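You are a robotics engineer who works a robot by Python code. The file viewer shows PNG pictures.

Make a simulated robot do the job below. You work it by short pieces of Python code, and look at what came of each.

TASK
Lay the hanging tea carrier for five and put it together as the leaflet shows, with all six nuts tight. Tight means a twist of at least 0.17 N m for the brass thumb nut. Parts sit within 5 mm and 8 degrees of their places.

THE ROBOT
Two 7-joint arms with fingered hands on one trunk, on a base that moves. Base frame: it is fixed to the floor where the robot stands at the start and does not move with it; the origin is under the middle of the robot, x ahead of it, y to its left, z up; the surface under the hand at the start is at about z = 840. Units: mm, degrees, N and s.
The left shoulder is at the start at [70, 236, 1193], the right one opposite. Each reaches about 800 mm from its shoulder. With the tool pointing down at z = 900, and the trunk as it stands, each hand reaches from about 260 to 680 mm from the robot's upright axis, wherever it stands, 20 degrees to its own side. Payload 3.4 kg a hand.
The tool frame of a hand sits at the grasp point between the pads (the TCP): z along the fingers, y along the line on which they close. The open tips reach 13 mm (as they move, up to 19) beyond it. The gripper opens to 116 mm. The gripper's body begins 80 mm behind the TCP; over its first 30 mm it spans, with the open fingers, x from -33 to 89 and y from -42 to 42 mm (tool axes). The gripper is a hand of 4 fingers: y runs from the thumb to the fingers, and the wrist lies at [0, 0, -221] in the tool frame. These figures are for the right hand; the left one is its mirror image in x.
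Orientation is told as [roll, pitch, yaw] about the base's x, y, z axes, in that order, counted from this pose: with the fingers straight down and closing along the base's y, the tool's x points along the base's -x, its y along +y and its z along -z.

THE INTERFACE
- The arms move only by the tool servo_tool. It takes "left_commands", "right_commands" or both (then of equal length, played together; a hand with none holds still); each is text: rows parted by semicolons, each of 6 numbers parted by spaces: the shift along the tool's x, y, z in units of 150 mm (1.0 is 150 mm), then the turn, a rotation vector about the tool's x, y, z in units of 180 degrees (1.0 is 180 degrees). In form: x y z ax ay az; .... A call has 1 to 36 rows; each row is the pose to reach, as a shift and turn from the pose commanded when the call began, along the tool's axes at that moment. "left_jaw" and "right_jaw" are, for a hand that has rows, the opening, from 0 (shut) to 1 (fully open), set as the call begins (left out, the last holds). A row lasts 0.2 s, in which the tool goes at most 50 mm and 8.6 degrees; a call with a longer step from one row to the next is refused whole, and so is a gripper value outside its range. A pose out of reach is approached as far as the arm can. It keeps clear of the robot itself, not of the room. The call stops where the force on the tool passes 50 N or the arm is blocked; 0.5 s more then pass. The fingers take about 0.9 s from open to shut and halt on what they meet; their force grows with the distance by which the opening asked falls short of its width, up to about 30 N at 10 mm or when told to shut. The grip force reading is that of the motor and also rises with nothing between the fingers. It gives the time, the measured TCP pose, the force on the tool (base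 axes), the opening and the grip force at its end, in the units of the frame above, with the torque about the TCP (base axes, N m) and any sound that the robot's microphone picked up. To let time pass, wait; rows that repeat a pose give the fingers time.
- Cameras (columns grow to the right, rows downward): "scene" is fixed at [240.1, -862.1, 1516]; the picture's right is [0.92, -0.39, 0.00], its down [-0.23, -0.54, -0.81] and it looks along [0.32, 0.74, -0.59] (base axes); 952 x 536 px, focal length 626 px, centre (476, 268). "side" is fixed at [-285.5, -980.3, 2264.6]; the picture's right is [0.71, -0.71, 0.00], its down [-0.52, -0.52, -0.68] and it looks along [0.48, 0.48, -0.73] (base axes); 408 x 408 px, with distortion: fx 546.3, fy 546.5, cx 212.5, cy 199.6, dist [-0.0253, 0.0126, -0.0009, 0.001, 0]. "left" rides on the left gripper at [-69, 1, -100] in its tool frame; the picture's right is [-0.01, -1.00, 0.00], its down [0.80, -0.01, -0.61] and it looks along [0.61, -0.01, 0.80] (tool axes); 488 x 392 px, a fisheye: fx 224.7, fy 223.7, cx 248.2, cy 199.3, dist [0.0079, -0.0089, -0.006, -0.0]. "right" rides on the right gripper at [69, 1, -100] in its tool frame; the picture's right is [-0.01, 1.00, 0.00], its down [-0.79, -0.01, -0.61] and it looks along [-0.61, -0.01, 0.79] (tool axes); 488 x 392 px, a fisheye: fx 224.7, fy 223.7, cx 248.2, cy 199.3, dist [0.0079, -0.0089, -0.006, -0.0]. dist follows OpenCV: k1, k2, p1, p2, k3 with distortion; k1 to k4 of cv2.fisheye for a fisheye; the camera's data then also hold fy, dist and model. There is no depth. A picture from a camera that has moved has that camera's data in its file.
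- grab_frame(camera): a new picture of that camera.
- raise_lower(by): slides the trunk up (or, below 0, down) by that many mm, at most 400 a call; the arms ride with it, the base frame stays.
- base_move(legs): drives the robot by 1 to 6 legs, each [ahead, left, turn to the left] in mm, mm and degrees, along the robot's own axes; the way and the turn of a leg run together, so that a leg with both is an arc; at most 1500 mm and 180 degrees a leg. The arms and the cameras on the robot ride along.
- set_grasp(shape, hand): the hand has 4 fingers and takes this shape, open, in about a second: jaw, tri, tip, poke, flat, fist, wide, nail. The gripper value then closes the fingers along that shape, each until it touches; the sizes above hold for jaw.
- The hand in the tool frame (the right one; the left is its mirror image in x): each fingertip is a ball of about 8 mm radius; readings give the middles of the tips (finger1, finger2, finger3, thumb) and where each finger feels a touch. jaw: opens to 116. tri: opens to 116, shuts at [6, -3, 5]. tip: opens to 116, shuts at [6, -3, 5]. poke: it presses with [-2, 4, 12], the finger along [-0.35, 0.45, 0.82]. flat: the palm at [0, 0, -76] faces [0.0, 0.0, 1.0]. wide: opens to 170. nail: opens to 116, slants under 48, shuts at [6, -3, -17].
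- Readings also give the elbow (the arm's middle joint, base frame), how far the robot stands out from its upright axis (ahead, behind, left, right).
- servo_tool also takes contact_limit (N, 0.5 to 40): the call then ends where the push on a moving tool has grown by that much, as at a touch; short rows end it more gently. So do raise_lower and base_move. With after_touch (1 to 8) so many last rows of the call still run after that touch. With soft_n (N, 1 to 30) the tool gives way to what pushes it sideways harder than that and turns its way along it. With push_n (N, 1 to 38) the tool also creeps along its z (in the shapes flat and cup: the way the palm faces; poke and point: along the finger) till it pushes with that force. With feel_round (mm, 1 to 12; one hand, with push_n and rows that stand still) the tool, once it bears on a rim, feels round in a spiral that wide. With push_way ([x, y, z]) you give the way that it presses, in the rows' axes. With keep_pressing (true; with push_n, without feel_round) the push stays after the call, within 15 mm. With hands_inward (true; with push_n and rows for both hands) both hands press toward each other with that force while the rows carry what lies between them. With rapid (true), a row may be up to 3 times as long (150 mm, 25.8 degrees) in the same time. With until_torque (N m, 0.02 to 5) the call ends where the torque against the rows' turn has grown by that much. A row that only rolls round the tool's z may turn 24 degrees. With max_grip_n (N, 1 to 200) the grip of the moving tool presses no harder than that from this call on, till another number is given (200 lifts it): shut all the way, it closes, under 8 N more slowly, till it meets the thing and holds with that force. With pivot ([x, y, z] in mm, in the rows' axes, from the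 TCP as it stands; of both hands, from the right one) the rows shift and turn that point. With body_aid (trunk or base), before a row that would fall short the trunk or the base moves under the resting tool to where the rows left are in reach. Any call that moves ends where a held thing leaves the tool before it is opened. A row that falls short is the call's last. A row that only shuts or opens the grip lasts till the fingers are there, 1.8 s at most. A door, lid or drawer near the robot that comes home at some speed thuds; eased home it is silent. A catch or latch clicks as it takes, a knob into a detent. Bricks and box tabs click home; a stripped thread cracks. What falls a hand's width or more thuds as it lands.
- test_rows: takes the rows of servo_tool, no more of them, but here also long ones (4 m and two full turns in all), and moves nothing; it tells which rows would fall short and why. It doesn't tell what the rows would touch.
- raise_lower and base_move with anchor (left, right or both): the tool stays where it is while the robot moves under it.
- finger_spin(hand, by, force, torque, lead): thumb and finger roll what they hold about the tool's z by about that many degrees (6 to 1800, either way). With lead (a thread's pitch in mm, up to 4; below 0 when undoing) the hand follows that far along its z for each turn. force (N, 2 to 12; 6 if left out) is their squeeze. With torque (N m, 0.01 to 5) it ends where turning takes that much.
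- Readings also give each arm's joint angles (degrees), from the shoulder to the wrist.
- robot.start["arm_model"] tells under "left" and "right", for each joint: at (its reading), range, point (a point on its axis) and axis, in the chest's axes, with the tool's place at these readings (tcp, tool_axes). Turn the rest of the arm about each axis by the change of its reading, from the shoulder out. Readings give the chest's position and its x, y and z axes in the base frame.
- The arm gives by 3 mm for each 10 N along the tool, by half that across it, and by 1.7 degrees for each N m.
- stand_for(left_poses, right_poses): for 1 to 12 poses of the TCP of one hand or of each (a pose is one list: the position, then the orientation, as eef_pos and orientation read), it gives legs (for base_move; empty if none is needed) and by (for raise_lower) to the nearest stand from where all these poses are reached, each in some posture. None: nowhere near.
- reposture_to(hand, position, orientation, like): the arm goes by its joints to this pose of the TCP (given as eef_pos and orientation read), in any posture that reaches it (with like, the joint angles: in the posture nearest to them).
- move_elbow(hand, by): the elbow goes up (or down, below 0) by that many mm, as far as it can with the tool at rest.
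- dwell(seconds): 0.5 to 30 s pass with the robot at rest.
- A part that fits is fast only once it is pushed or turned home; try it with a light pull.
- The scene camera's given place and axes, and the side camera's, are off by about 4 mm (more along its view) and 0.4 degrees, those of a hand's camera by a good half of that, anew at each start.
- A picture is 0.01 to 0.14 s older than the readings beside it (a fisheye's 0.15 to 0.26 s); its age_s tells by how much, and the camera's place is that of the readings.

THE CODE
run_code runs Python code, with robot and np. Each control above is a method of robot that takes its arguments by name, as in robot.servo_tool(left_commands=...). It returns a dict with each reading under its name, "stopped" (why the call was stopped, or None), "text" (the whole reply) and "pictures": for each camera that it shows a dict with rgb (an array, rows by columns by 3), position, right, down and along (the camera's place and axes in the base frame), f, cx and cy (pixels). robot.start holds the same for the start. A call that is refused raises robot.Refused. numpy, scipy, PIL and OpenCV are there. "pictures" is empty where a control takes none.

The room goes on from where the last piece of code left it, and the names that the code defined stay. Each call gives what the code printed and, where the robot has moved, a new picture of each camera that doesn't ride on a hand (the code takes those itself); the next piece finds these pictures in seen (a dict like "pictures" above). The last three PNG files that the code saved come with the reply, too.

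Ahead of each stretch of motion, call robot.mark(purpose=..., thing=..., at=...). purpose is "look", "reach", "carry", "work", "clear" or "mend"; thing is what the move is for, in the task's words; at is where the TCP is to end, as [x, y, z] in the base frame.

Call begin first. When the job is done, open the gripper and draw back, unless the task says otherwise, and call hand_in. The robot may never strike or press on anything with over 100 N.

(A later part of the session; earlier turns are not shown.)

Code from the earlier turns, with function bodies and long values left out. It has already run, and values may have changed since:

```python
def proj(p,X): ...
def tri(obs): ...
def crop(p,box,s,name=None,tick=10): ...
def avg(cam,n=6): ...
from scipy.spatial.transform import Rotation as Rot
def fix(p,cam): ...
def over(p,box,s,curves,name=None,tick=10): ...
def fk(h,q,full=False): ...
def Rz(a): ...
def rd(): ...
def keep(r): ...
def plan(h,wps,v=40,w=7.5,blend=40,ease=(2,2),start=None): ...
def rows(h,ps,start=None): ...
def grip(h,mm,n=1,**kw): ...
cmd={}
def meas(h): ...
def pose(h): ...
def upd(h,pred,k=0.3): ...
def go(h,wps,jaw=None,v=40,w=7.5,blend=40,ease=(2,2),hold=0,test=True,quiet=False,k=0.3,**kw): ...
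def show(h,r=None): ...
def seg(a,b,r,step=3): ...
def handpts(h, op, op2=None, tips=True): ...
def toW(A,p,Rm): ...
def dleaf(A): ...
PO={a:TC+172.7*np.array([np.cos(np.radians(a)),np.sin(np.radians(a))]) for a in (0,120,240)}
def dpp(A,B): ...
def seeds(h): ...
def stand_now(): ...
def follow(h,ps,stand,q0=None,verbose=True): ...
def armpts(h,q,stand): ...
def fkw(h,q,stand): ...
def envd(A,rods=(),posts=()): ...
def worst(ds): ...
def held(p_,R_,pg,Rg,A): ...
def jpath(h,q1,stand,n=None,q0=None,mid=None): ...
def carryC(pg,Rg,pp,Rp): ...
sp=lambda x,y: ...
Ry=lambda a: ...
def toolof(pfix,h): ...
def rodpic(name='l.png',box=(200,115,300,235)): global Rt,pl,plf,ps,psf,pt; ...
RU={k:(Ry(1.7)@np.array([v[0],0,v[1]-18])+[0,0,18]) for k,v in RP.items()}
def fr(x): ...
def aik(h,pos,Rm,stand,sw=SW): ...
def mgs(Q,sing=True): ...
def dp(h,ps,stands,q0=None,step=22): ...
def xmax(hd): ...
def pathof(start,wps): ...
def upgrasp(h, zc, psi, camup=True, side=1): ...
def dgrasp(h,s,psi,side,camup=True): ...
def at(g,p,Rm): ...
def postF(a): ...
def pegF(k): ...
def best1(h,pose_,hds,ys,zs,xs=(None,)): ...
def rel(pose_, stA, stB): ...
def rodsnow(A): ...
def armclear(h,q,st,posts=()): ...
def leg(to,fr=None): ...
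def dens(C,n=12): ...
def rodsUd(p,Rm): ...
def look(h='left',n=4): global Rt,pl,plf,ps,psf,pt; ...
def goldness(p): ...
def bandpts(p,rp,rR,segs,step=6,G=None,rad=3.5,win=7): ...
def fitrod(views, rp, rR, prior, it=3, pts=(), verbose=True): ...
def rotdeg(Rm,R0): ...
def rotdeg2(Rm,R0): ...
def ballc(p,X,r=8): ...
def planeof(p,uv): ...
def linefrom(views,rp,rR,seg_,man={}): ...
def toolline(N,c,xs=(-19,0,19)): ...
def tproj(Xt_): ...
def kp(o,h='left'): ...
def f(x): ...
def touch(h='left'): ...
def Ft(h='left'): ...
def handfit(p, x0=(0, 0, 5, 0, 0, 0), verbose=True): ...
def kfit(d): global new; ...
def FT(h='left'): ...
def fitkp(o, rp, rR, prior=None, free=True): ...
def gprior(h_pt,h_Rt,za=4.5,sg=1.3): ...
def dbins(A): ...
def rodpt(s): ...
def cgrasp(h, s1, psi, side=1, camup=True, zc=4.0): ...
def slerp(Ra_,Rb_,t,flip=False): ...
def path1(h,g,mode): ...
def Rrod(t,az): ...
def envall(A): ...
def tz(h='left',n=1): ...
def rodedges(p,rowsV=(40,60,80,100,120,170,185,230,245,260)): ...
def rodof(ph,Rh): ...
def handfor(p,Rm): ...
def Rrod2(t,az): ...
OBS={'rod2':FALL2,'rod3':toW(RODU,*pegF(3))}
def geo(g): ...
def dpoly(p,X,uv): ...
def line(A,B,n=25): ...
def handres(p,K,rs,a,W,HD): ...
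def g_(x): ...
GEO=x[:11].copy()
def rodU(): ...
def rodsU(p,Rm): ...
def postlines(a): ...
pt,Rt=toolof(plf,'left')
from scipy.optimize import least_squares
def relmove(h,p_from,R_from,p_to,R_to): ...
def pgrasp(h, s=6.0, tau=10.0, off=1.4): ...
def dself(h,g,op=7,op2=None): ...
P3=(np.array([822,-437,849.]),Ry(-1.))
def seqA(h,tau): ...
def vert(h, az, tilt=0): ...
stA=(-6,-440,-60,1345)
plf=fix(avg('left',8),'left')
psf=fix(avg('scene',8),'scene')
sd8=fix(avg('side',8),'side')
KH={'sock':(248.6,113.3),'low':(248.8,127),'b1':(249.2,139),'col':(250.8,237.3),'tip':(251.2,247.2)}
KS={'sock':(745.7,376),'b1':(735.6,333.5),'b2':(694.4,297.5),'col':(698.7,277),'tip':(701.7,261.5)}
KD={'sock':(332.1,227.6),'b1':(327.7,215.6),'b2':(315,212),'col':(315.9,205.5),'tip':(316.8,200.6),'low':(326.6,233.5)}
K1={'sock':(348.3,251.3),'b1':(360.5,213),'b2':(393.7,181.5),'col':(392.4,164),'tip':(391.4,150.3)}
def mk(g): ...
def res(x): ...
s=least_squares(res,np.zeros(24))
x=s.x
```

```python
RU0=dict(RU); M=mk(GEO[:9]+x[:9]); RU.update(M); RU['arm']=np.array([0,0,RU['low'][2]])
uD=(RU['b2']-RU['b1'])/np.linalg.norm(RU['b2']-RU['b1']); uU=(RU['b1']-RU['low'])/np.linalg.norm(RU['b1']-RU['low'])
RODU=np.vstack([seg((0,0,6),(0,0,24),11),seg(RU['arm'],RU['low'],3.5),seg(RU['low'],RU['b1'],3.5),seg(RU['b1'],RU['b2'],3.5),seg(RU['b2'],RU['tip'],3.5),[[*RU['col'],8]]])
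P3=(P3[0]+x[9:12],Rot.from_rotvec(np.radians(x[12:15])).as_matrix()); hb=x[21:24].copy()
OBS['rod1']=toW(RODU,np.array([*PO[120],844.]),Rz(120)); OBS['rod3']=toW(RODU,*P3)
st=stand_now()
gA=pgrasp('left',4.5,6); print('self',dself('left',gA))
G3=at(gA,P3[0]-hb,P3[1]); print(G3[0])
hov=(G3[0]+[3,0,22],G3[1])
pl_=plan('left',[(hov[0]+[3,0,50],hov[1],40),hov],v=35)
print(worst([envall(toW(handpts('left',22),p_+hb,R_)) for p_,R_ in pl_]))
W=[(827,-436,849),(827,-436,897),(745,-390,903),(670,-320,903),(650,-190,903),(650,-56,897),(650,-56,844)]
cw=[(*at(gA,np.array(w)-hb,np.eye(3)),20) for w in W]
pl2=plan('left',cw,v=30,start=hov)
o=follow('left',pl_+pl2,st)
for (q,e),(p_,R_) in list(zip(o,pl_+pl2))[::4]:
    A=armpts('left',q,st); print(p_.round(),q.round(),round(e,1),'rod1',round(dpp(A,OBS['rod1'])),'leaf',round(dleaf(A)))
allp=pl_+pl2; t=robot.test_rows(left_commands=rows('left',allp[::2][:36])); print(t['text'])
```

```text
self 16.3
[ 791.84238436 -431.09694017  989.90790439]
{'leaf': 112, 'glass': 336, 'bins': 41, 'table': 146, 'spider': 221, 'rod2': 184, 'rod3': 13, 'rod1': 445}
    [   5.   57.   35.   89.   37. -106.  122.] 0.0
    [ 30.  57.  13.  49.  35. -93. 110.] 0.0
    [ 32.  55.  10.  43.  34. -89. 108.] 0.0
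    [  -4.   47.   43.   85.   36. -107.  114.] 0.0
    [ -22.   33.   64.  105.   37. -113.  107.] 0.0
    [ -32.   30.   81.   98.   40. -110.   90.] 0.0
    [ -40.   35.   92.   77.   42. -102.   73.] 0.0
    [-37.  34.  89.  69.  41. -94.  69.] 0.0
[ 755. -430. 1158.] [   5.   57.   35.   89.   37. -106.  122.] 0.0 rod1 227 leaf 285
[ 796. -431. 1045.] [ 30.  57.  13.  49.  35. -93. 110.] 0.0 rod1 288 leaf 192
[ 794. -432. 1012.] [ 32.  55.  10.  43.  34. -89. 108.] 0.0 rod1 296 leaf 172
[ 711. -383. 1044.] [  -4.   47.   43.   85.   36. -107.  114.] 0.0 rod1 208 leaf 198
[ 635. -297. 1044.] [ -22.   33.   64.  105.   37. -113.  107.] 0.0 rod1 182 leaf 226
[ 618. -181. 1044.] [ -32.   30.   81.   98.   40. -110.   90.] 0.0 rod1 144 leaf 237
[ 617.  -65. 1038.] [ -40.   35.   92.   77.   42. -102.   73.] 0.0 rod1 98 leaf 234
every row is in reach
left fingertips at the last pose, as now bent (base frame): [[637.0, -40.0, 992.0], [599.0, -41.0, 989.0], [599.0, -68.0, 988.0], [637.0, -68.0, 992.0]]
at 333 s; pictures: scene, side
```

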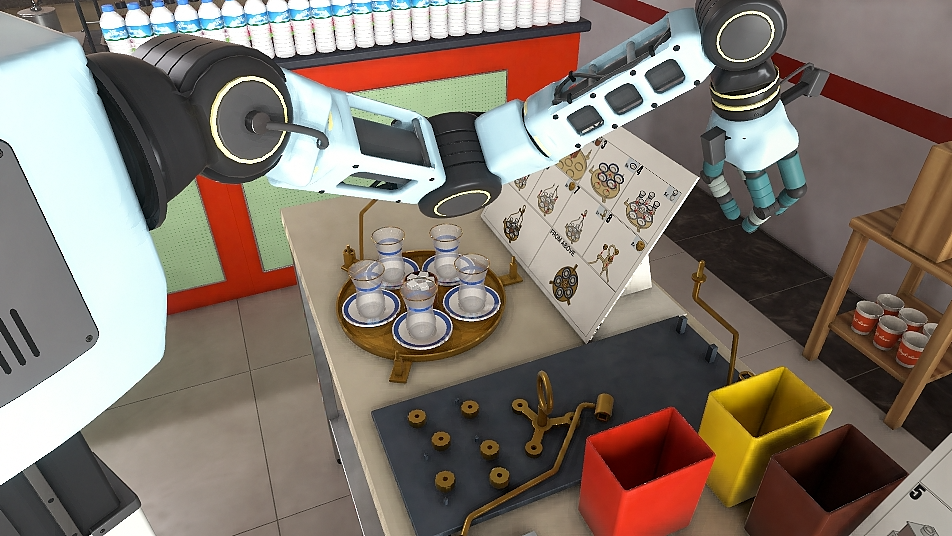

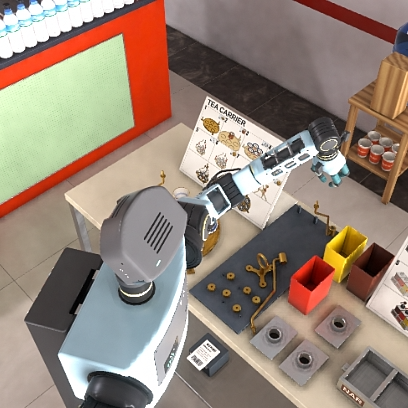

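```python
robot.mark(purpose='reach',thing='third rod on its peg',at=[float(v) for v in G3[0]])
go('left',[(G3[0]+[7,0,70],G3[1],40),G3],jaw=17,v=32,ease=(2,3),hold=2,k=0)
print(rd()['left_elbow'],rd()['left_fingertips'])
look('left',8)
r3=(P3[0]-hb,P3[1])
over(plf,(190,60,310,300),4.5,rodsUd(*r3),'a.png')
T=np.array(rd()['left_fingertips']); TW=T@Rt.T+pt+hb
over(psf,(690,270,790,395),8,rodsUd(*P3)+[t[None] for t in TW],'b.png')
```

```text
t 335.6  | pos [792.1, -432.2, 989.3] ori [-0.4, -7.1, 0.9] F [0.4, 0.0, -0.2] T [-0.01, 0.04, 0.01] w 16.0 grip 0.0 q [ 25.  54.  13.  47.  36. -87. 110.]
      left_mean force: [0.2, 0.61, -0.2]
[471.5, -343.6, 1213.6] [[-19.4, 16.6, 4.4], [19.5, 15.6, 3.8], [18.8, -17.6, 4.6], [-19.0, -16.9, 4.9]]
at 336 s; pictures: scene, side, a.png, b.png
```

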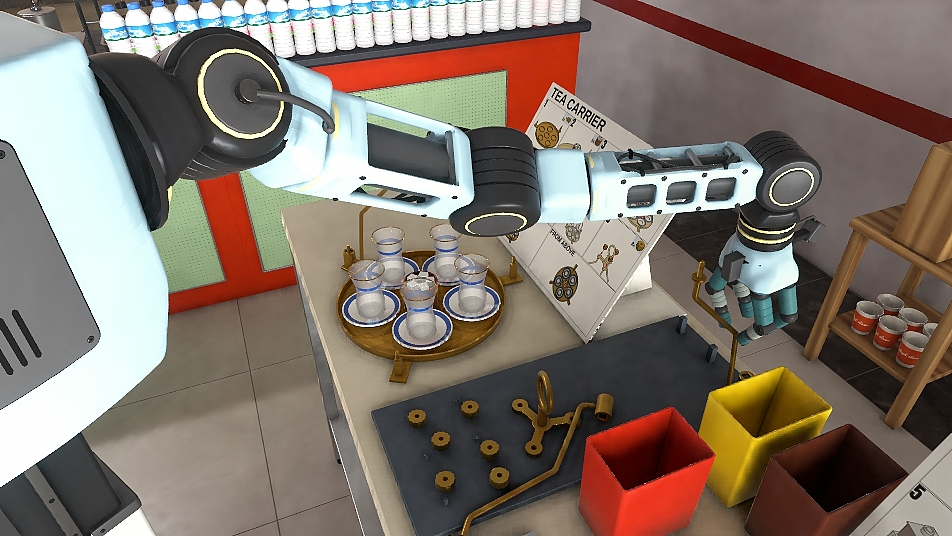

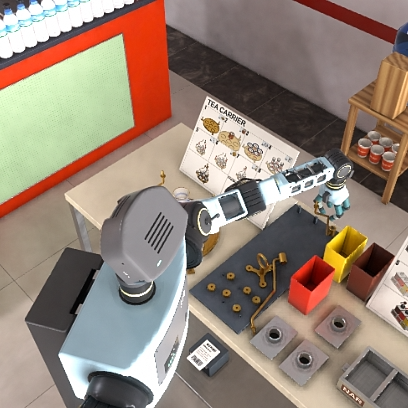

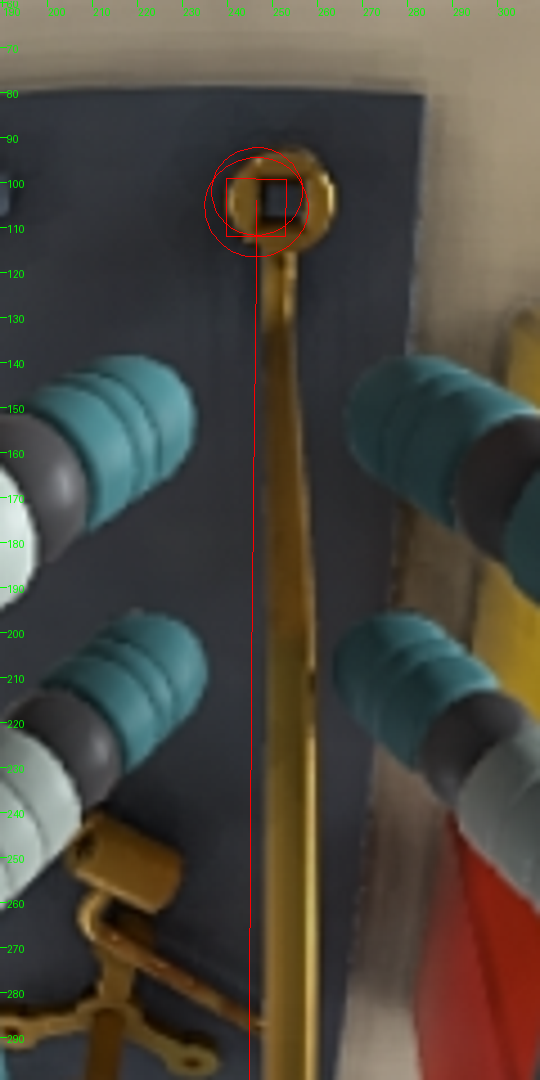

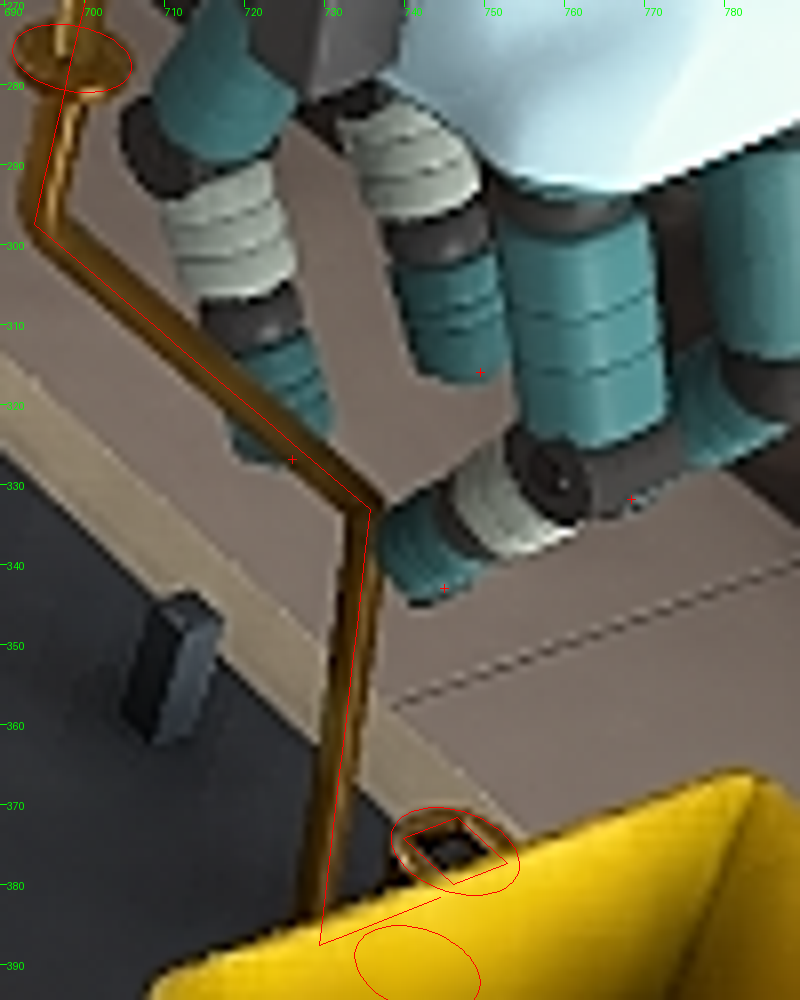

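```python
def ballc2(pic,c,r=8):
    o=np.array(pic['position']); d=c-o; d/=np.linalg.norm(d); a=np.cross(d,[0,0,1.]); a/=np.linalg.norm(a); b=np.cross(d,a); t=np.linspace(0,2*np.pi,40)
    return c+r*(np.outer(np.cos(t),a)+np.outer(np.sin(t),b))
def resb(x):
    hb_=x[:3]; p3=P3[0]+x[3:6]; R3=Rot.from_rotvec(np.radians(x[6:9])).as_matrix()@P3[1]; TW=T@Rt.T+pt+hb_
    r=list((proj(psf,TW[[1,2,0]])-[[724,321.7],[742.7,339],[746.5,311.3]]).ravel()/.6)
    r+=list((proj(plf,(p3+R3@RU['sock']-hb_)[None])[0]-[252,103.7])/.6)
    r.append((proj(plf,(p3+R3@RU['b1']-hb_)[None])[0][0]-254)/.6)
    r.append((proj(plf,(p3+R3@rodpt(50)-hb_)[None])[0][0]-254.2)/1)
    for k,v in KS.items(): r+=list((proj(psf,(p3+R3@RU[k])[None])[0]-v)/.6)
    for k,v in KD.items(): r+=list((proj(sd8,(p3+R3@RU[k])[None])[0]-v)/.6)
    return np.array(r+list(hb_/4)+[(p3[2]-849)/2]+list(x[6:9]/1.5))
s=least_squares(resb,np.zeros(9)); x=s.x; print(x.round(1),s.fun.round(1))
hb=x[:3].copy(); P3=(P3[0]+x[3:6],Rot.from_rotvec(np.radians(x[6:9])).as_matrix()@P3[1]); print(P3[0],rotdeg(P3[1],np.eye(3)))
TW=T@Rt.T+pt+hb; mid=(TW[1]+TW[2])/2; loc=P3[1].T@(mid-P3[0])-RU['b1']; nD=np.array([uD[2],0,-uD[0]]); print('s',loc@uD,'off',loc@nD,'y',loc[1],'ball line',P3[1].T@(TW[1]-TW[2]))
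over(psf,(700,295,780,360),12,rodsUd(*P3)+[ballc2(psf,t) for t in TW],'b.png')
over(plf,(200,80,300,300),4.5,rodsUd(P3[0]-hb,P3[1])+[ballc2(plf,t-hb) for t in TW],'a.png')
```

```text
[ 0.4  1.1 -2.1  0.1  0.2 -0.2  0.   0.   0.2] [-0.9  0.8 -0.8 -1.3  0.7  0.1 -0.2  0.5 -0.2 -0.3  1.  -0.2  0.4 -0.4
 -0.6  0.3  0.1 -0.1  0.9  0.1 -0.3 -0.2  0.1  0.5 -0.7  0.5 -0.1  0.1
 -0.2  0.1  0.1  1.2  0.1  0.3 -0.5  0.   0.   0.   0.1]
[ 827.07755176 -435.81146163  849.07893233] [-0.53 -1.09  0.83]
s 7.737337550393925 off 0.5187360478876755 y 1.8508944837733525 ball line [-0.72116415 33.19966811  0.79495887]
at 336 s; pictures: b.png, a.png
```

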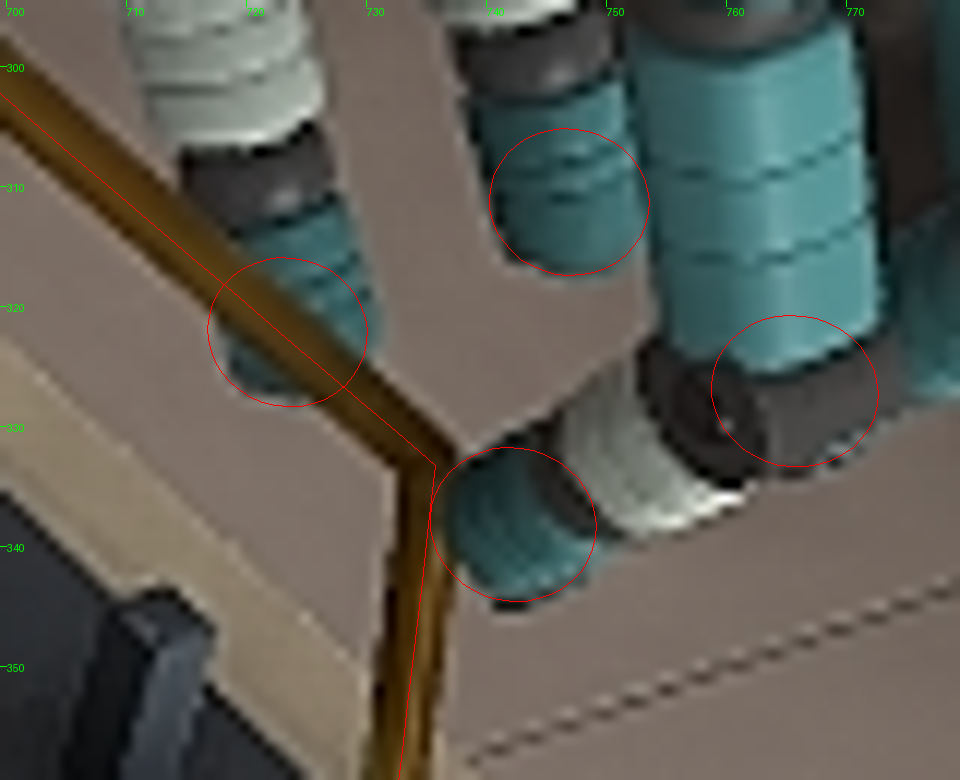

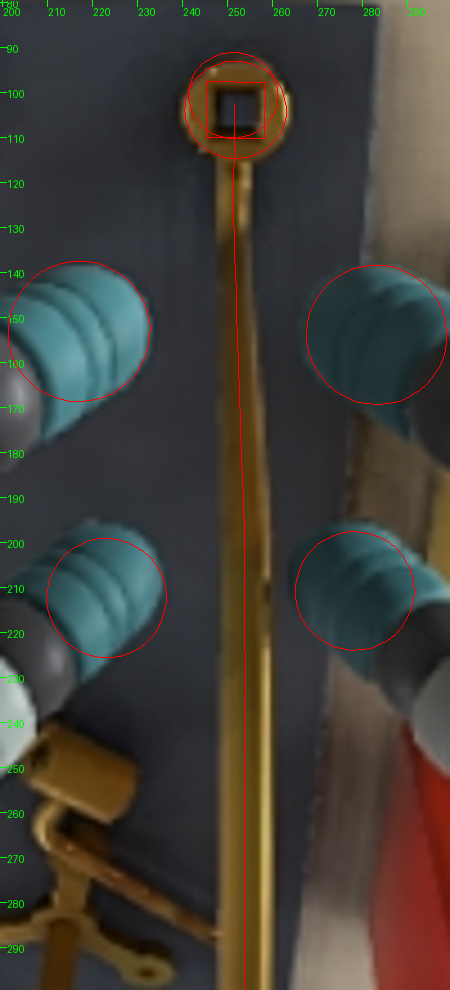

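```python
c,Rc=pose('left'); st=stand_now(); qn=np.array(rd()['left_joint angles'])
Q=aik('left',c,Rc,st); Q=Q[(mgs(Q)>5)&(np.abs(Q-qn).max(1)<70)]
cw=[(*at(gA,np.array(w,float),np.eye(3)),20) for w in W[1:]]; pl2=plan('left',cw,v=30)
for q in Q[::2]:
    o=follow('left',pl2,st,q0=q,verbose=False); qq=np.array([a[0] for a in o])
    el=fk('left',q,True)[2][3][2]+st[3]
    print(q.round(),'elbow z',round(el),'min margin',mgs(qq).min().round(),'q6min',qq[:,5].min().round(),'max step',np.abs(np.diff(qq,axis=0)).max().round(),'end',qq[-1].round())
```

```text
[ 36.  39.  41.  47.  -0. -91.  96.] elbow z 1196 min margin 2.0 q6min -113.0 max step 16.0 end [ 16.  43. 116.  69. -28. -98.  31.]
[ 32.  43.  34.  47.   9. -90. 100.] elbow z 1197 min margin 2.0 q6min -113.0 max step 11.0 end [-35.  33.  89.  69.  39. -94.  69.]
[ 29.  46.  27.  47.  18. -90. 104.] elbow z 1201 min margin 2.0 q6min -113.0 max step 11.0 end [-35.  33.  89.  69.  39. -94.  69.]
[ 27.  50.  20.  47.  28. -88. 107.] elbow z 1207 min margin 2.0 q6min -113.0 max step 11.0 end [-35.  33.  89.  69.  39. -94.  69.]
[ 25.  54.  13.  47.  37. -86. 110.] elbow z 1215 min margin 4.0 q6min -111.0 max step 12.0 end [-39.  33.  87.  69.  43. -92.  70.]
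[ 24.  58.   4.  47.  46. -84. 113.] elbow z 1226 min margin 8.0 q6min -107.0 max step 14.0 end [-44.  34.  84.  69.  48. -90.  73.]
[ 24.  62.  -5.  47.  55. -81. 115.] elbow z 1238 min margin 12.0 q6min -103.0 max step 18.0 end [-48.  34.  82.  69.  53. -87.  75.]
[ 26.  66. -15.  47.  64. -78. 117.] elbow z 1252 min margin 11.0 q6min -100.0 max step 28.0 end [-51.  35.  80.  69.  58. -85.  77.]
[ 30.  70. -28.  47.  72. -74. 119.] elbow z 1266 min margin 8.0 q6min -79.0 max step 15.0 end [  66.  125. -125.   69.  133.  -43.   72.]
[ 38.  74. -45.  47.  81. -70. 120.] elbow z 1281 min margin 7.0 q6min -75.0 max step 11.0 end [  71.  127. -124.   69.  127.  -45.   75.]
at 336 s; pictures: none, as the robot has not moved
```

```python
c,Rc=pose('left')
go('left',[(c+[0.2,-2.0,-3.2],Rc)],jaw=12,v=4,ease=(0,0),hold=1,k=0,quiet=True)
grip('left',0,1,max_grip_n=6); print(tz()); touch()
def pinchinfo(h='left',Rrod=np.eye(3),idx=(1,2)):
    r=rd(); T=np.array(r[h+'_fingertips']); l=[l for l in r['text'].split('\n') if l.startswith(h+'_touch')]
    if not l: print('no touch'); return
    t=eval(l[0].split(':',1)[1].replace('-,','None,').replace('-]','None]')); Rm=meas(h)[1]; o=[]
    for i in idx:
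        if t[i] is None: o.append(None); continue
        d=Rrod.T@Rm@(np.array(t[i])-T[i]); o.append(((d@uD).round(1),(d@nD).round(1),d[1].round(1)))
    print('touch (along, up-out, y):',[tuple(map(float,a)) if a else None for a in o],'w',r[h+'_grip_width'],'N',r[h+'_finger_force'],'t',r['time'])
pinchinfo('left',P3[1])
look('left',8); T=np.array(rd()['left_fingertips']); TW=T@Rt.T+pt+hb
over(psf,(685,255,780,390),8,rodsUd(*P3)+[ballc2(psf,t) for t in TW],'b.png')
over(plf,(200,80,300,300),4.5,rodsUd(P3[0]-hb,P3[1])+[ballc2(plf,t-hb) for t in TW],'a.png')
```

```text
t 337.9  | pos [792.4, -435.5, 986.5] ori [-0.4, -7.1, 0.9] F [0.6, -0.8, 0.2] T [-0.03, 0.0, 0.0] w 0.0 grip 5.7 q [ 26.  54.  12.  46.  36. -86. 110.]
      left_mean force: [0.21, 0.14, 0.22] / left_touch: [-, [18.8, 3.0, 5.5], [19.1, -3.7, 5.1], -]
touch z [nan, 5.5, 5.1, nan] mean 5.30 | tips z 4.75 y [7.1, 8.4, -9.5, -4.7] | w 0.0 N 5.7
tips [[-19.3, 7.1, 3.9], [19.3, 8.4, 5.5], [19.0, -9.5, 5.4], [-19.6, -4.7, 4.2]] 
 touch-tip dz [None, np.float64(0.0), np.float64(-0.3), None] touch z [None, 5.5, 5.1, None]
touch (along, up-out, y): [(-0.3, 0.4, -5.4), (0.3, 0.1, 5.8)] w 0.0 N 5.7 t 337.9
at 338 s; pictures: scene, side, b.png, a.png
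```

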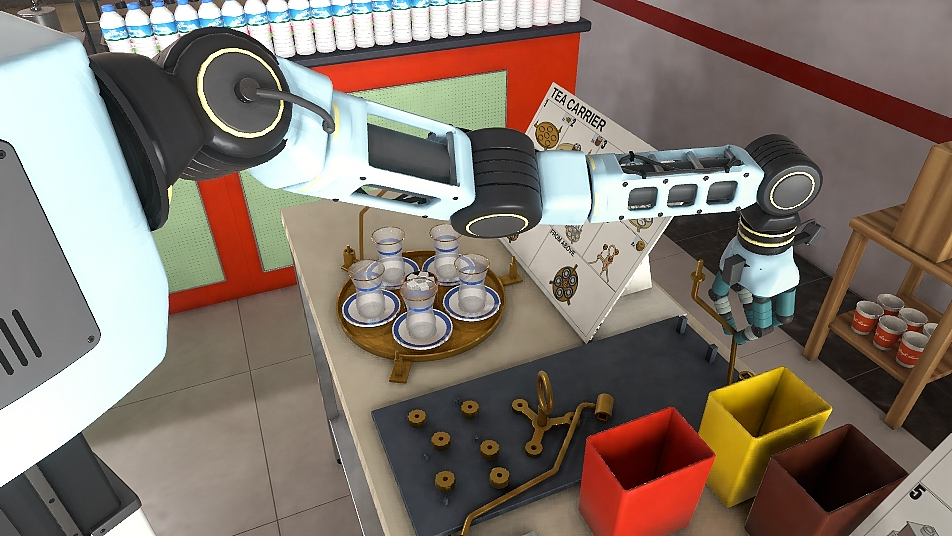

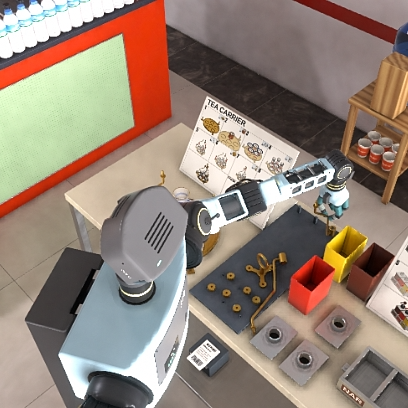

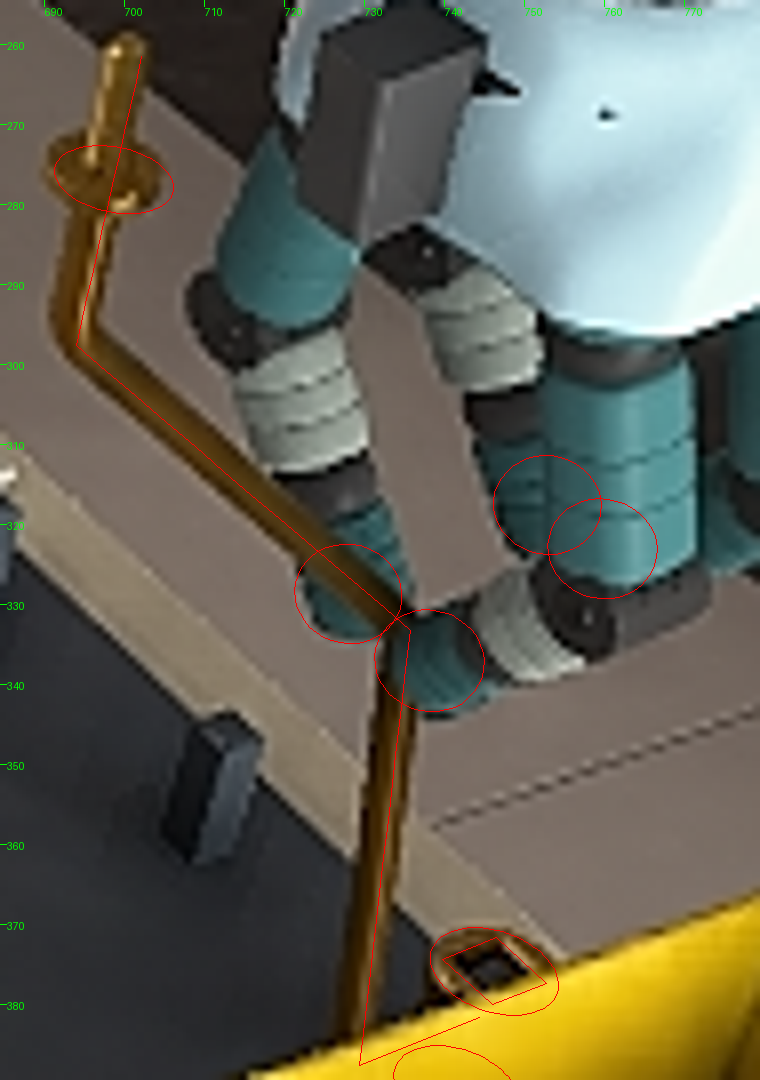

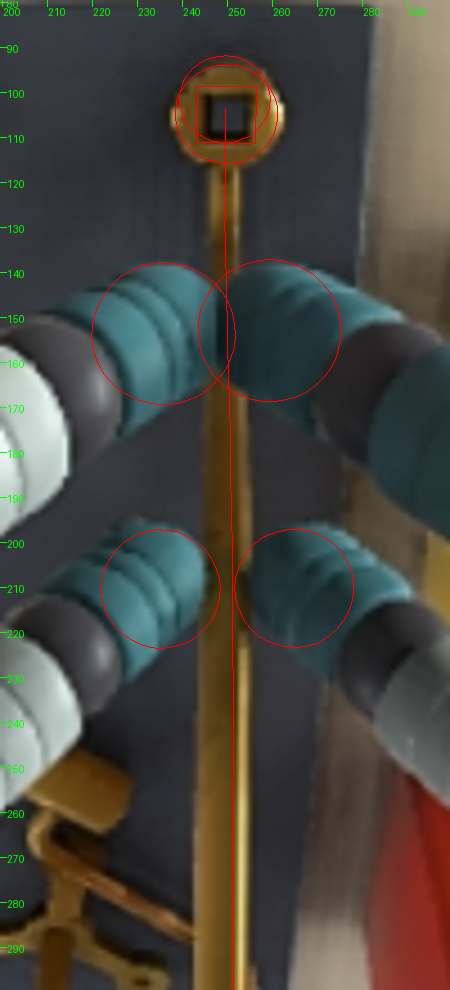

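```python
F0=np.array(rd()['left_mean force'])
robot.mark(purpose='carry',thing='third rod to the far tray post',at=[617.,-56.,981.])
c,Rc=pose('left')
ps_=[(c+[0,0,z],Rc) for z in (0,0,2,6,11,15,15,15)]
r=keep(robot.servo_tool(left_commands=rows('left',ps_),left_jaw=0,max_grip_n=10)); upd('left',ps_[-1],0); show('left'); pinchinfo('left',P3[1]); print(tz())
look('left',8); T=np.array(rd()['left_fingertips']); TW=T@Rt.T+pt+hb
over(psf,(685,240,780,390),7,rodsUd(P3[0]+[0,0,15],P3[1])+[ballc2(psf,t) for t in TW],'b.png')
over(plf,(200,80,300,300),4.5,rodsUd(P3[0]-hb+[0,0,15],P3[1])+[ballc2(plf,t-hb) for t in TW],'a.png')
```

```text
t 339.9  | pos [793.5, -434.5, 1000.7] ori [-0.4, -7.2, 0.9] F [-0.7, -0.2, -1.5] T [0.05, -0.04, 0.01] w 0.0 grip 9.7 q [ 25.  54.  14.  49.  36. -88. 111.]
      left_mean force: [-0.33, 0.49, -1.65] / left_touch: [-, [19.0, 1.5, 5.0], [18.9, -5.5, 4.4], -]
touch (along, up-out, y): [(0.2, 0.5, -6.9), (0.7, 0.7, 4.0)] w 0.0 N 9.7 t 339.9
touch z [nan, 5.0, 4.4, nan] mean 4.70 | tips z 4.90 y [7.1, 8.4, -9.5, -4.6] | w 0.0 N 9.7
at 340 s; pictures: scene, side, b.png, a.png
```

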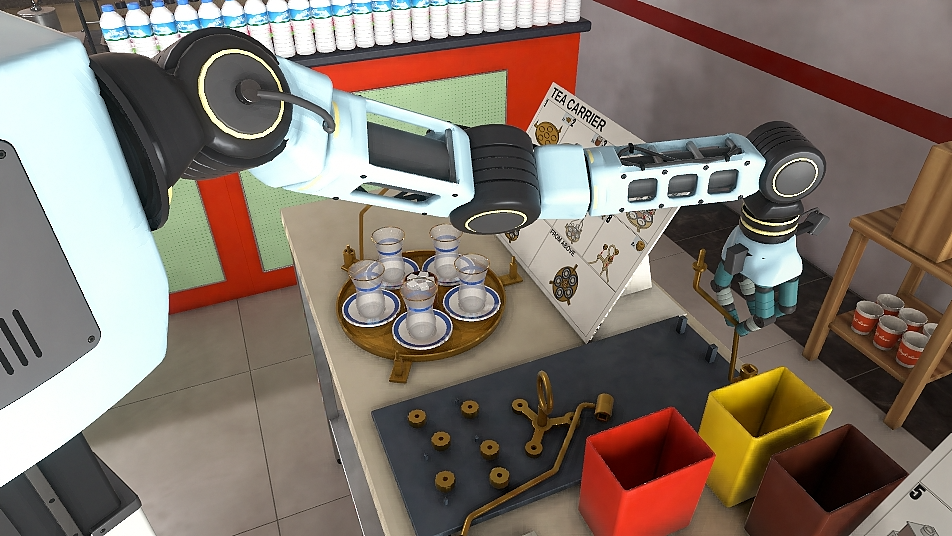

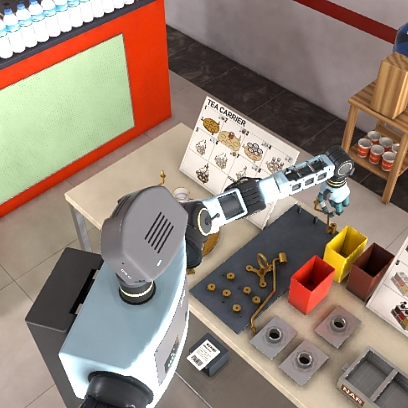

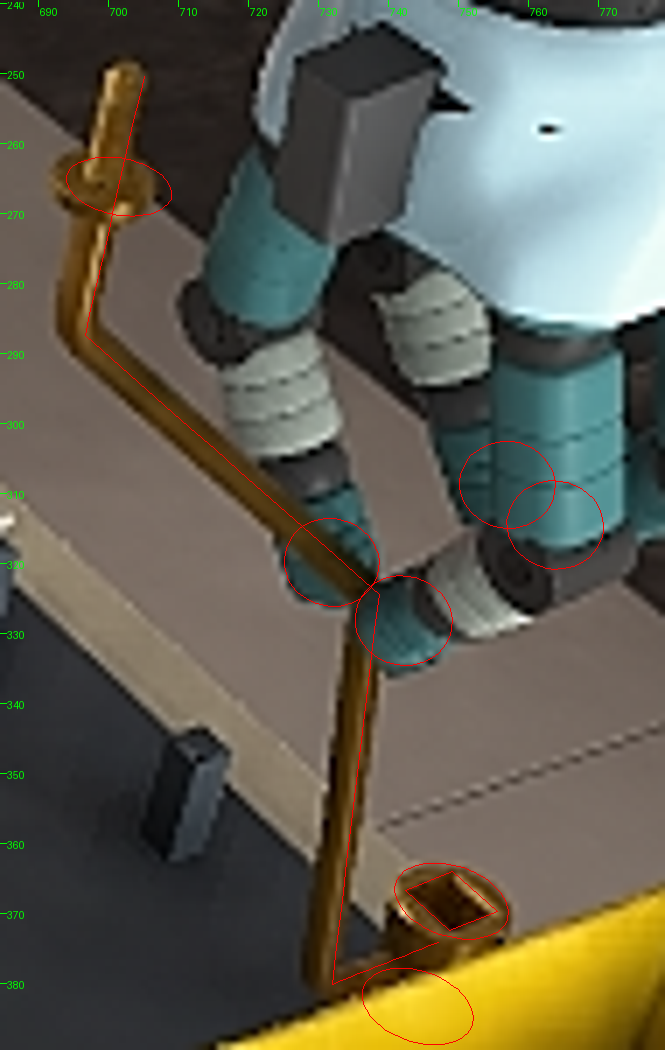

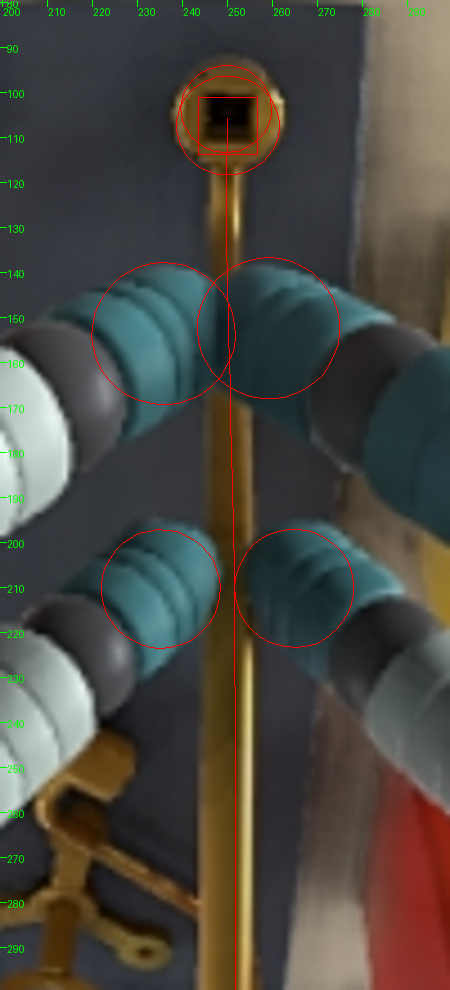

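```python
c,Rc=pose('left'); s0=P3[0]+[0,0,15]-c   # socket minus commanded TCP
def sk(w): return np.array(w,float)-s0
go('left',[(sk((827,-436,900)),Rc,14),(sk((745,-390,906)),Rc,30),(sk((672,-322,906)),Rc)],v=27,ease=(4,3),hold=2,k=0)
pinchinfo('left'); print(tz())
look('left',8); T=np.array(rd()['left_fingertips']); TW=T@Rt.T+pt+hb
pr=(np.array([672,-322,906.]),P3[1])
u,v=proj(psf,pr[0][None])[0].astype(int)
over(psf,(u-80,v-165,u+50,v+20),5.5,rodsUd(*pr)+[ballc2(psf,t) for t in TW],'b.png')
over(plf,(200,70,300,300),4.5,rodsUd(pr[0]-hb,pr[1])+[ballc2(plf,t-hb) for t in TW],'a.png')
```

```text
t 342.8  | pos [637.1, -321.8, 1043.5] ori [-0.5, -7.3, 0.9] F [0.7, 0.2, -0.3] T [-0.02, -0.03, 0.02] w 0.0 grip 9.7 q [ -36.   39.   61.  107.   50. -103.  120.]
      left_mean force: [-0.49, -0.09, -1.51] / left_touch: [-, [19.2, 2.1, 5.3], [19.0, -4.6, 5.1], -]
touch (along, up-out, y): [(0.1, 0.3, -6.3), (0.3, 0.1, 4.9)] w 0.0 N 9.7 t 342.8
touch z [nan, 5.3, 5.1, nan] mean 5.20 | tips z 4.90 y [7.1, 8.4, -9.5, -4.6] | w 0.0 N 9.7
at 343 s; pictures: scene, side, b.png, a.png
```

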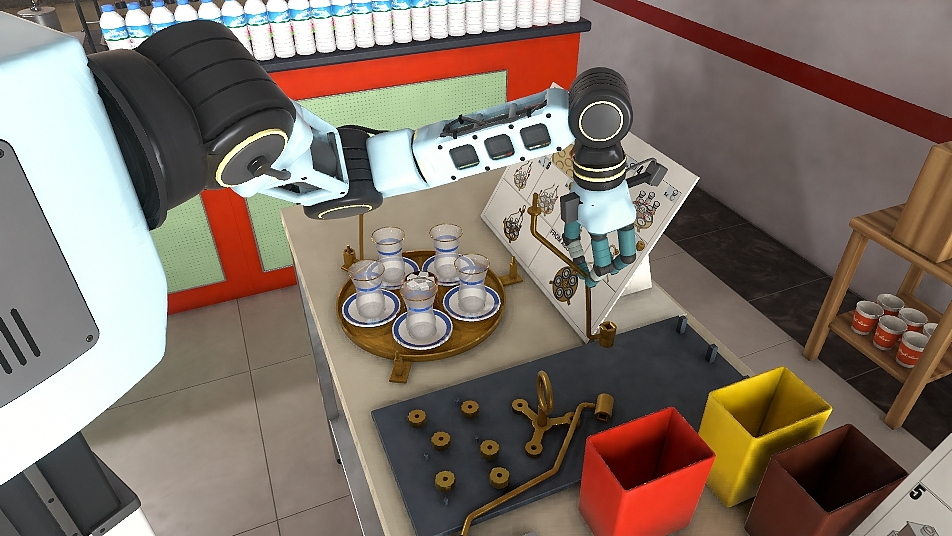

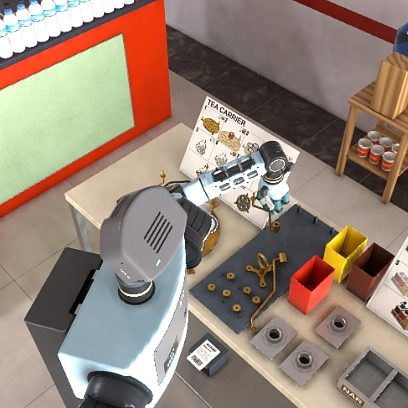

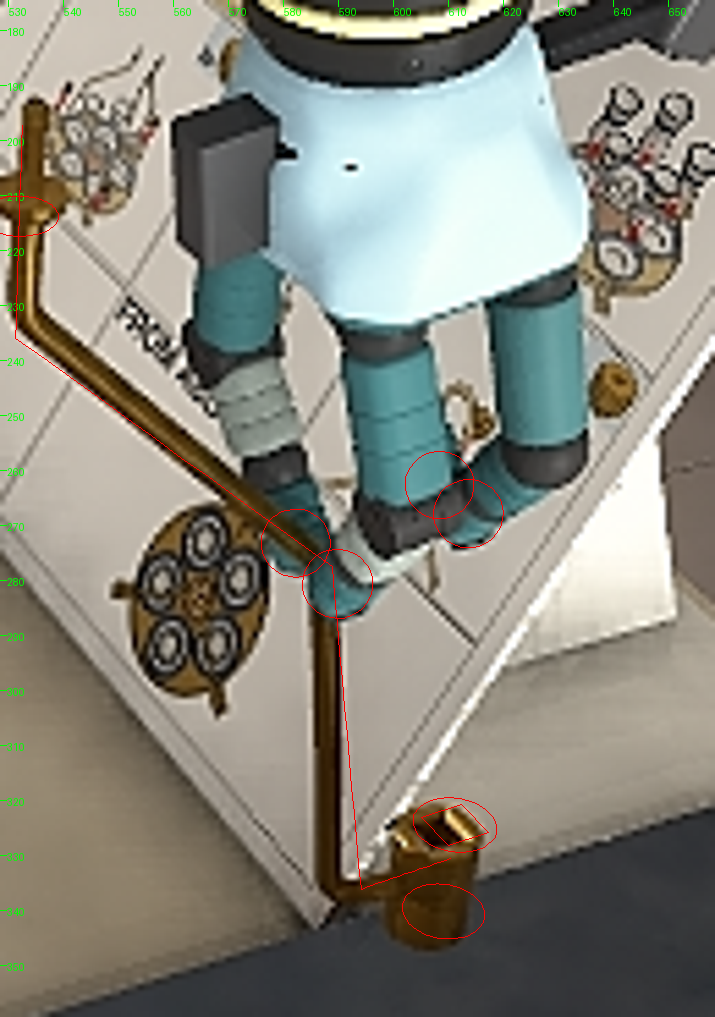

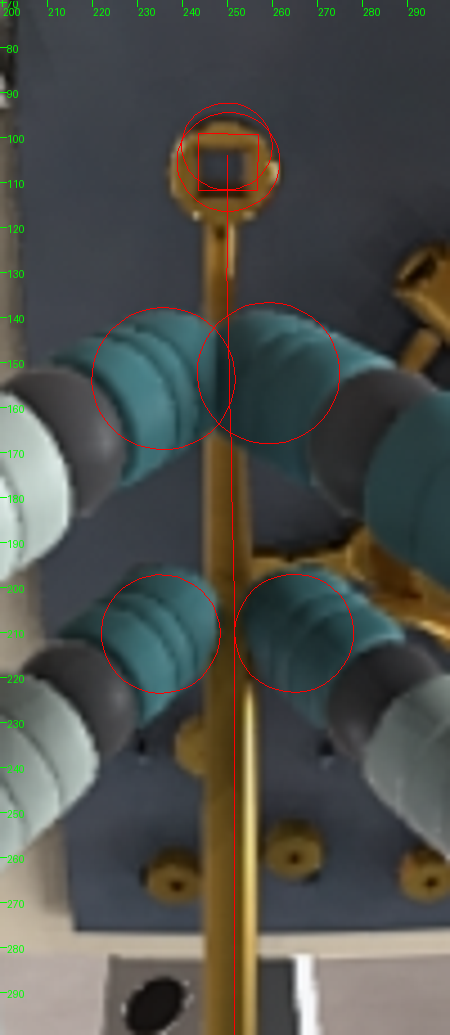

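```python
def fitheld(KH,KS,p0,R0,extra=None,h='left',idx=(1,2)):
    T=np.array(rd()[h+'_fingertips']); mid=(T[idx[0]]+T[idx[1]])/2@Rt.T+pt
    def f(x):
        p=p0+x[:3]; Rm=Rot.from_rotvec(np.radians(x[3:6])).as_matrix()@R0; b=x[6:9]; r=[]
        for k,v in KH.items():
            q=proj(plf,(p+Rm@(RU[k] if isinstance(k,str) else rodpt(k))-b)[None])[0]
            r+=[(q[0]-v[0])/.5]+([(q[1]-v[1])/.5] if v[1] is not None else [])
        for k,v in KS.items(): r+=list((proj(psf,(p+Rm@RU[k])[None])[0]-v)/(.5 if k in('sock','bot','col','tip') else .9))
        loc=Rm.T@(mid+b-p)-RU['b1']; r+=[(loc@uD-5)/1.5,(loc@nD+.5)/1,loc[1]/1]
        return np.array(r+list(b/2))
    s=least_squares(f,np.zeros(9)); x=s.x; print('res',s.fun.round(1))
    p=p0+x[:3]; Rm=Rot.from_rotvec(np.radians(x[3:6])).as_matrix()@R0; print('p',p.round(1),'rot',rotdeg(Rm,R0),'bias',x[6:].round(1)); return p,Rm,x[6:]
pr_,Rr_,hb=fitheld({'sock':(249.1,107.2),'b1':(249.7,None),50:(250.5,None)},{'sock':(607.4,325.3),'bot':(606.5,342),'low':(588,336),'b2':(533.5,231.5),'col':(534,210),'tip':(534.7,194)},np.array([670,-322,906.]),np.eye(3))
c,Rc=pose('left'); s0=pr_-c; print(s0,rd()['left_elbow'])
wps=[(sk((650,-190,906)),Rc,40),(sk((649.9,-64,903)),Rc,8),(sk((649.9,-56.2,895)),Rc)]
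pl_=plan('left',wps,v=27,ease=(4,4)); st=stand_now(); o=follow('left',pl_,st)
print([round(dpp(armpts('left',q,st),OBS['rod1'])) for q,e in o]); print(robot.test_rows(left_commands=rows('left',pl_))['text'])
over(psf,(490,240,540,295),14,postlines(0),'a.png')
```

```text
res [ 0.2  0.6  0.4 -0.5  1.   0.2 -2.3 -1.2  3.1  1.  -1.1  1.5 -0.1  0.5
  0.6 -0.8  0.7 -0.5 -0.1 -0.9  0.7  0.3]
p [ 666.4 -321.1  905. ] rot [-0.87  0.86  1.48] bias [-1.9  1.3  0.6]
[  29.44645862   -1.85705411 -138.64476052] [345.0, -192.1, 1173.7]
    [ -36.   39.   62.  106.   51. -103.  119.] 0.0
    [ -39.   37.   66.  106.   51. -103.  115.] 0.0
    [ -42.   34.   72.  104.   52. -102.  107.] 0.0
    [ -45.   32.   79.   99.   53. -101.   99.] 0.0
    [-48.  32.  84.  91.  55. -99.  90.] 0.0
    [-50.  34.  87.  82.  55. -97.  82.] 0.0
    [-51.  35.  89.  75.  56. -95.  78.] 0.0
    [-51.  35.  89.  74.  56. -94.  77.] 0.0
[157, 157, 158, 160, 154, 147, 139, 130, 121, 113, 107, 103, 99, 96]
every row is in reach
left fingertips at the last pose, as now bent (base frame): [[639.0, -49.0, 1032.0], [602.0, -49.0, 1026.0], [602.0, -67.0, 1026.0], [640.0, -60.0, 1032.0]]
at 343 s; pictures: scene, side, a.png
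```

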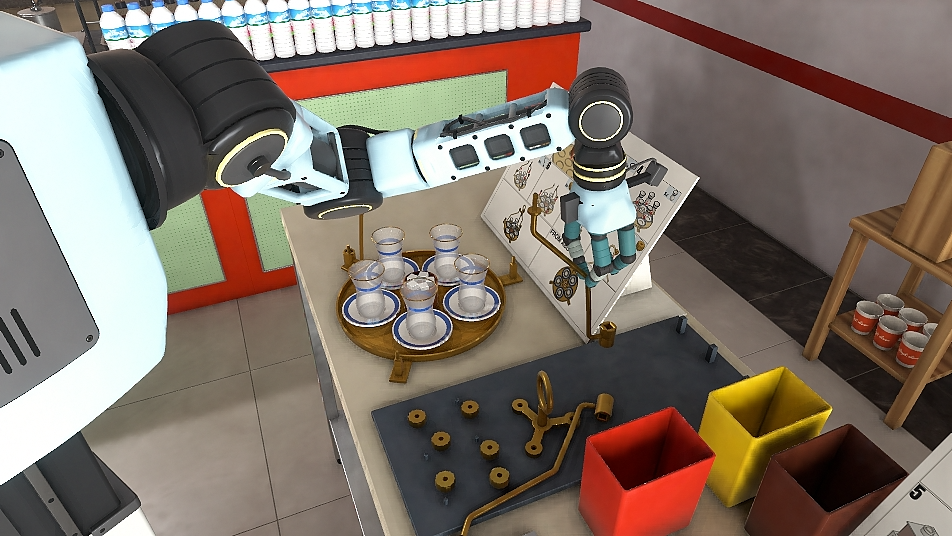

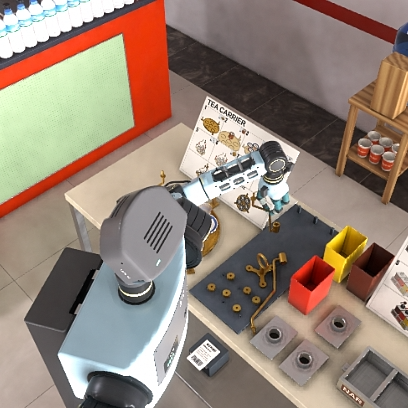

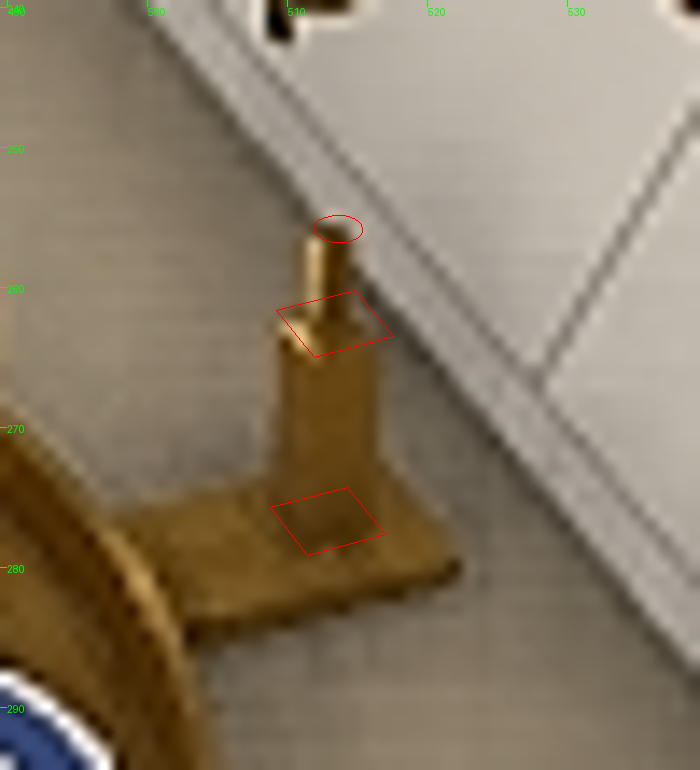

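```python
D=Rz(-1.3); Rn=D@Rc; s1=D@s0
wps=[(np.array([650,-190,906.])-s1,Rn,40),(np.array([649.3,-66,903.])-s1,Rn,8),(np.array([649.3,-56.5,895.])-s1,Rn)]
go('left',wps,v=27,ease=(4,4),hold=3,k=0)
pinchinfo('left'); print(rd()['left_elbow'])
look('left',8)
pr=(np.array([649.3,-56.5,895.]),np.eye(3))
over(psf,(440,120,540,290),6,rodsUd(*pr),'b.png')
crop(psf,(495,225,535,285),16,'c.png',5)
over(plf,(225,80,275,140),16,rodsUd(pr[0]-hb,pr[1])+[l-hb for l in postlines(0)],'a.png',5)
```

```text
t 347.2  | pos [619.8, -54.7, 1032.1] ori [-0.7, -7.1, -0.3] F [-0.2, 0.1, -2.5] T [0.01, -0.06, 0.01] w 0.0 grip 10.1 q [-51.  35.  89.  74.  56. -94.  76.]
      left_mean force: [0.09, 0.03, -1.47] / left_touch: [-, [19.5, 2.1, 5.1], [18.5, -4.3, 4.8], -]
touch (along, up-out, y): [(0.5, 0.1, -6.3), (0.1, 0.7, 5.2)] w 0.0 N 10.1 t 347.2
[303.7, -145.4, 1213.9]
at 347 s; pictures: scene, side, b.png, c.png, a.png
```

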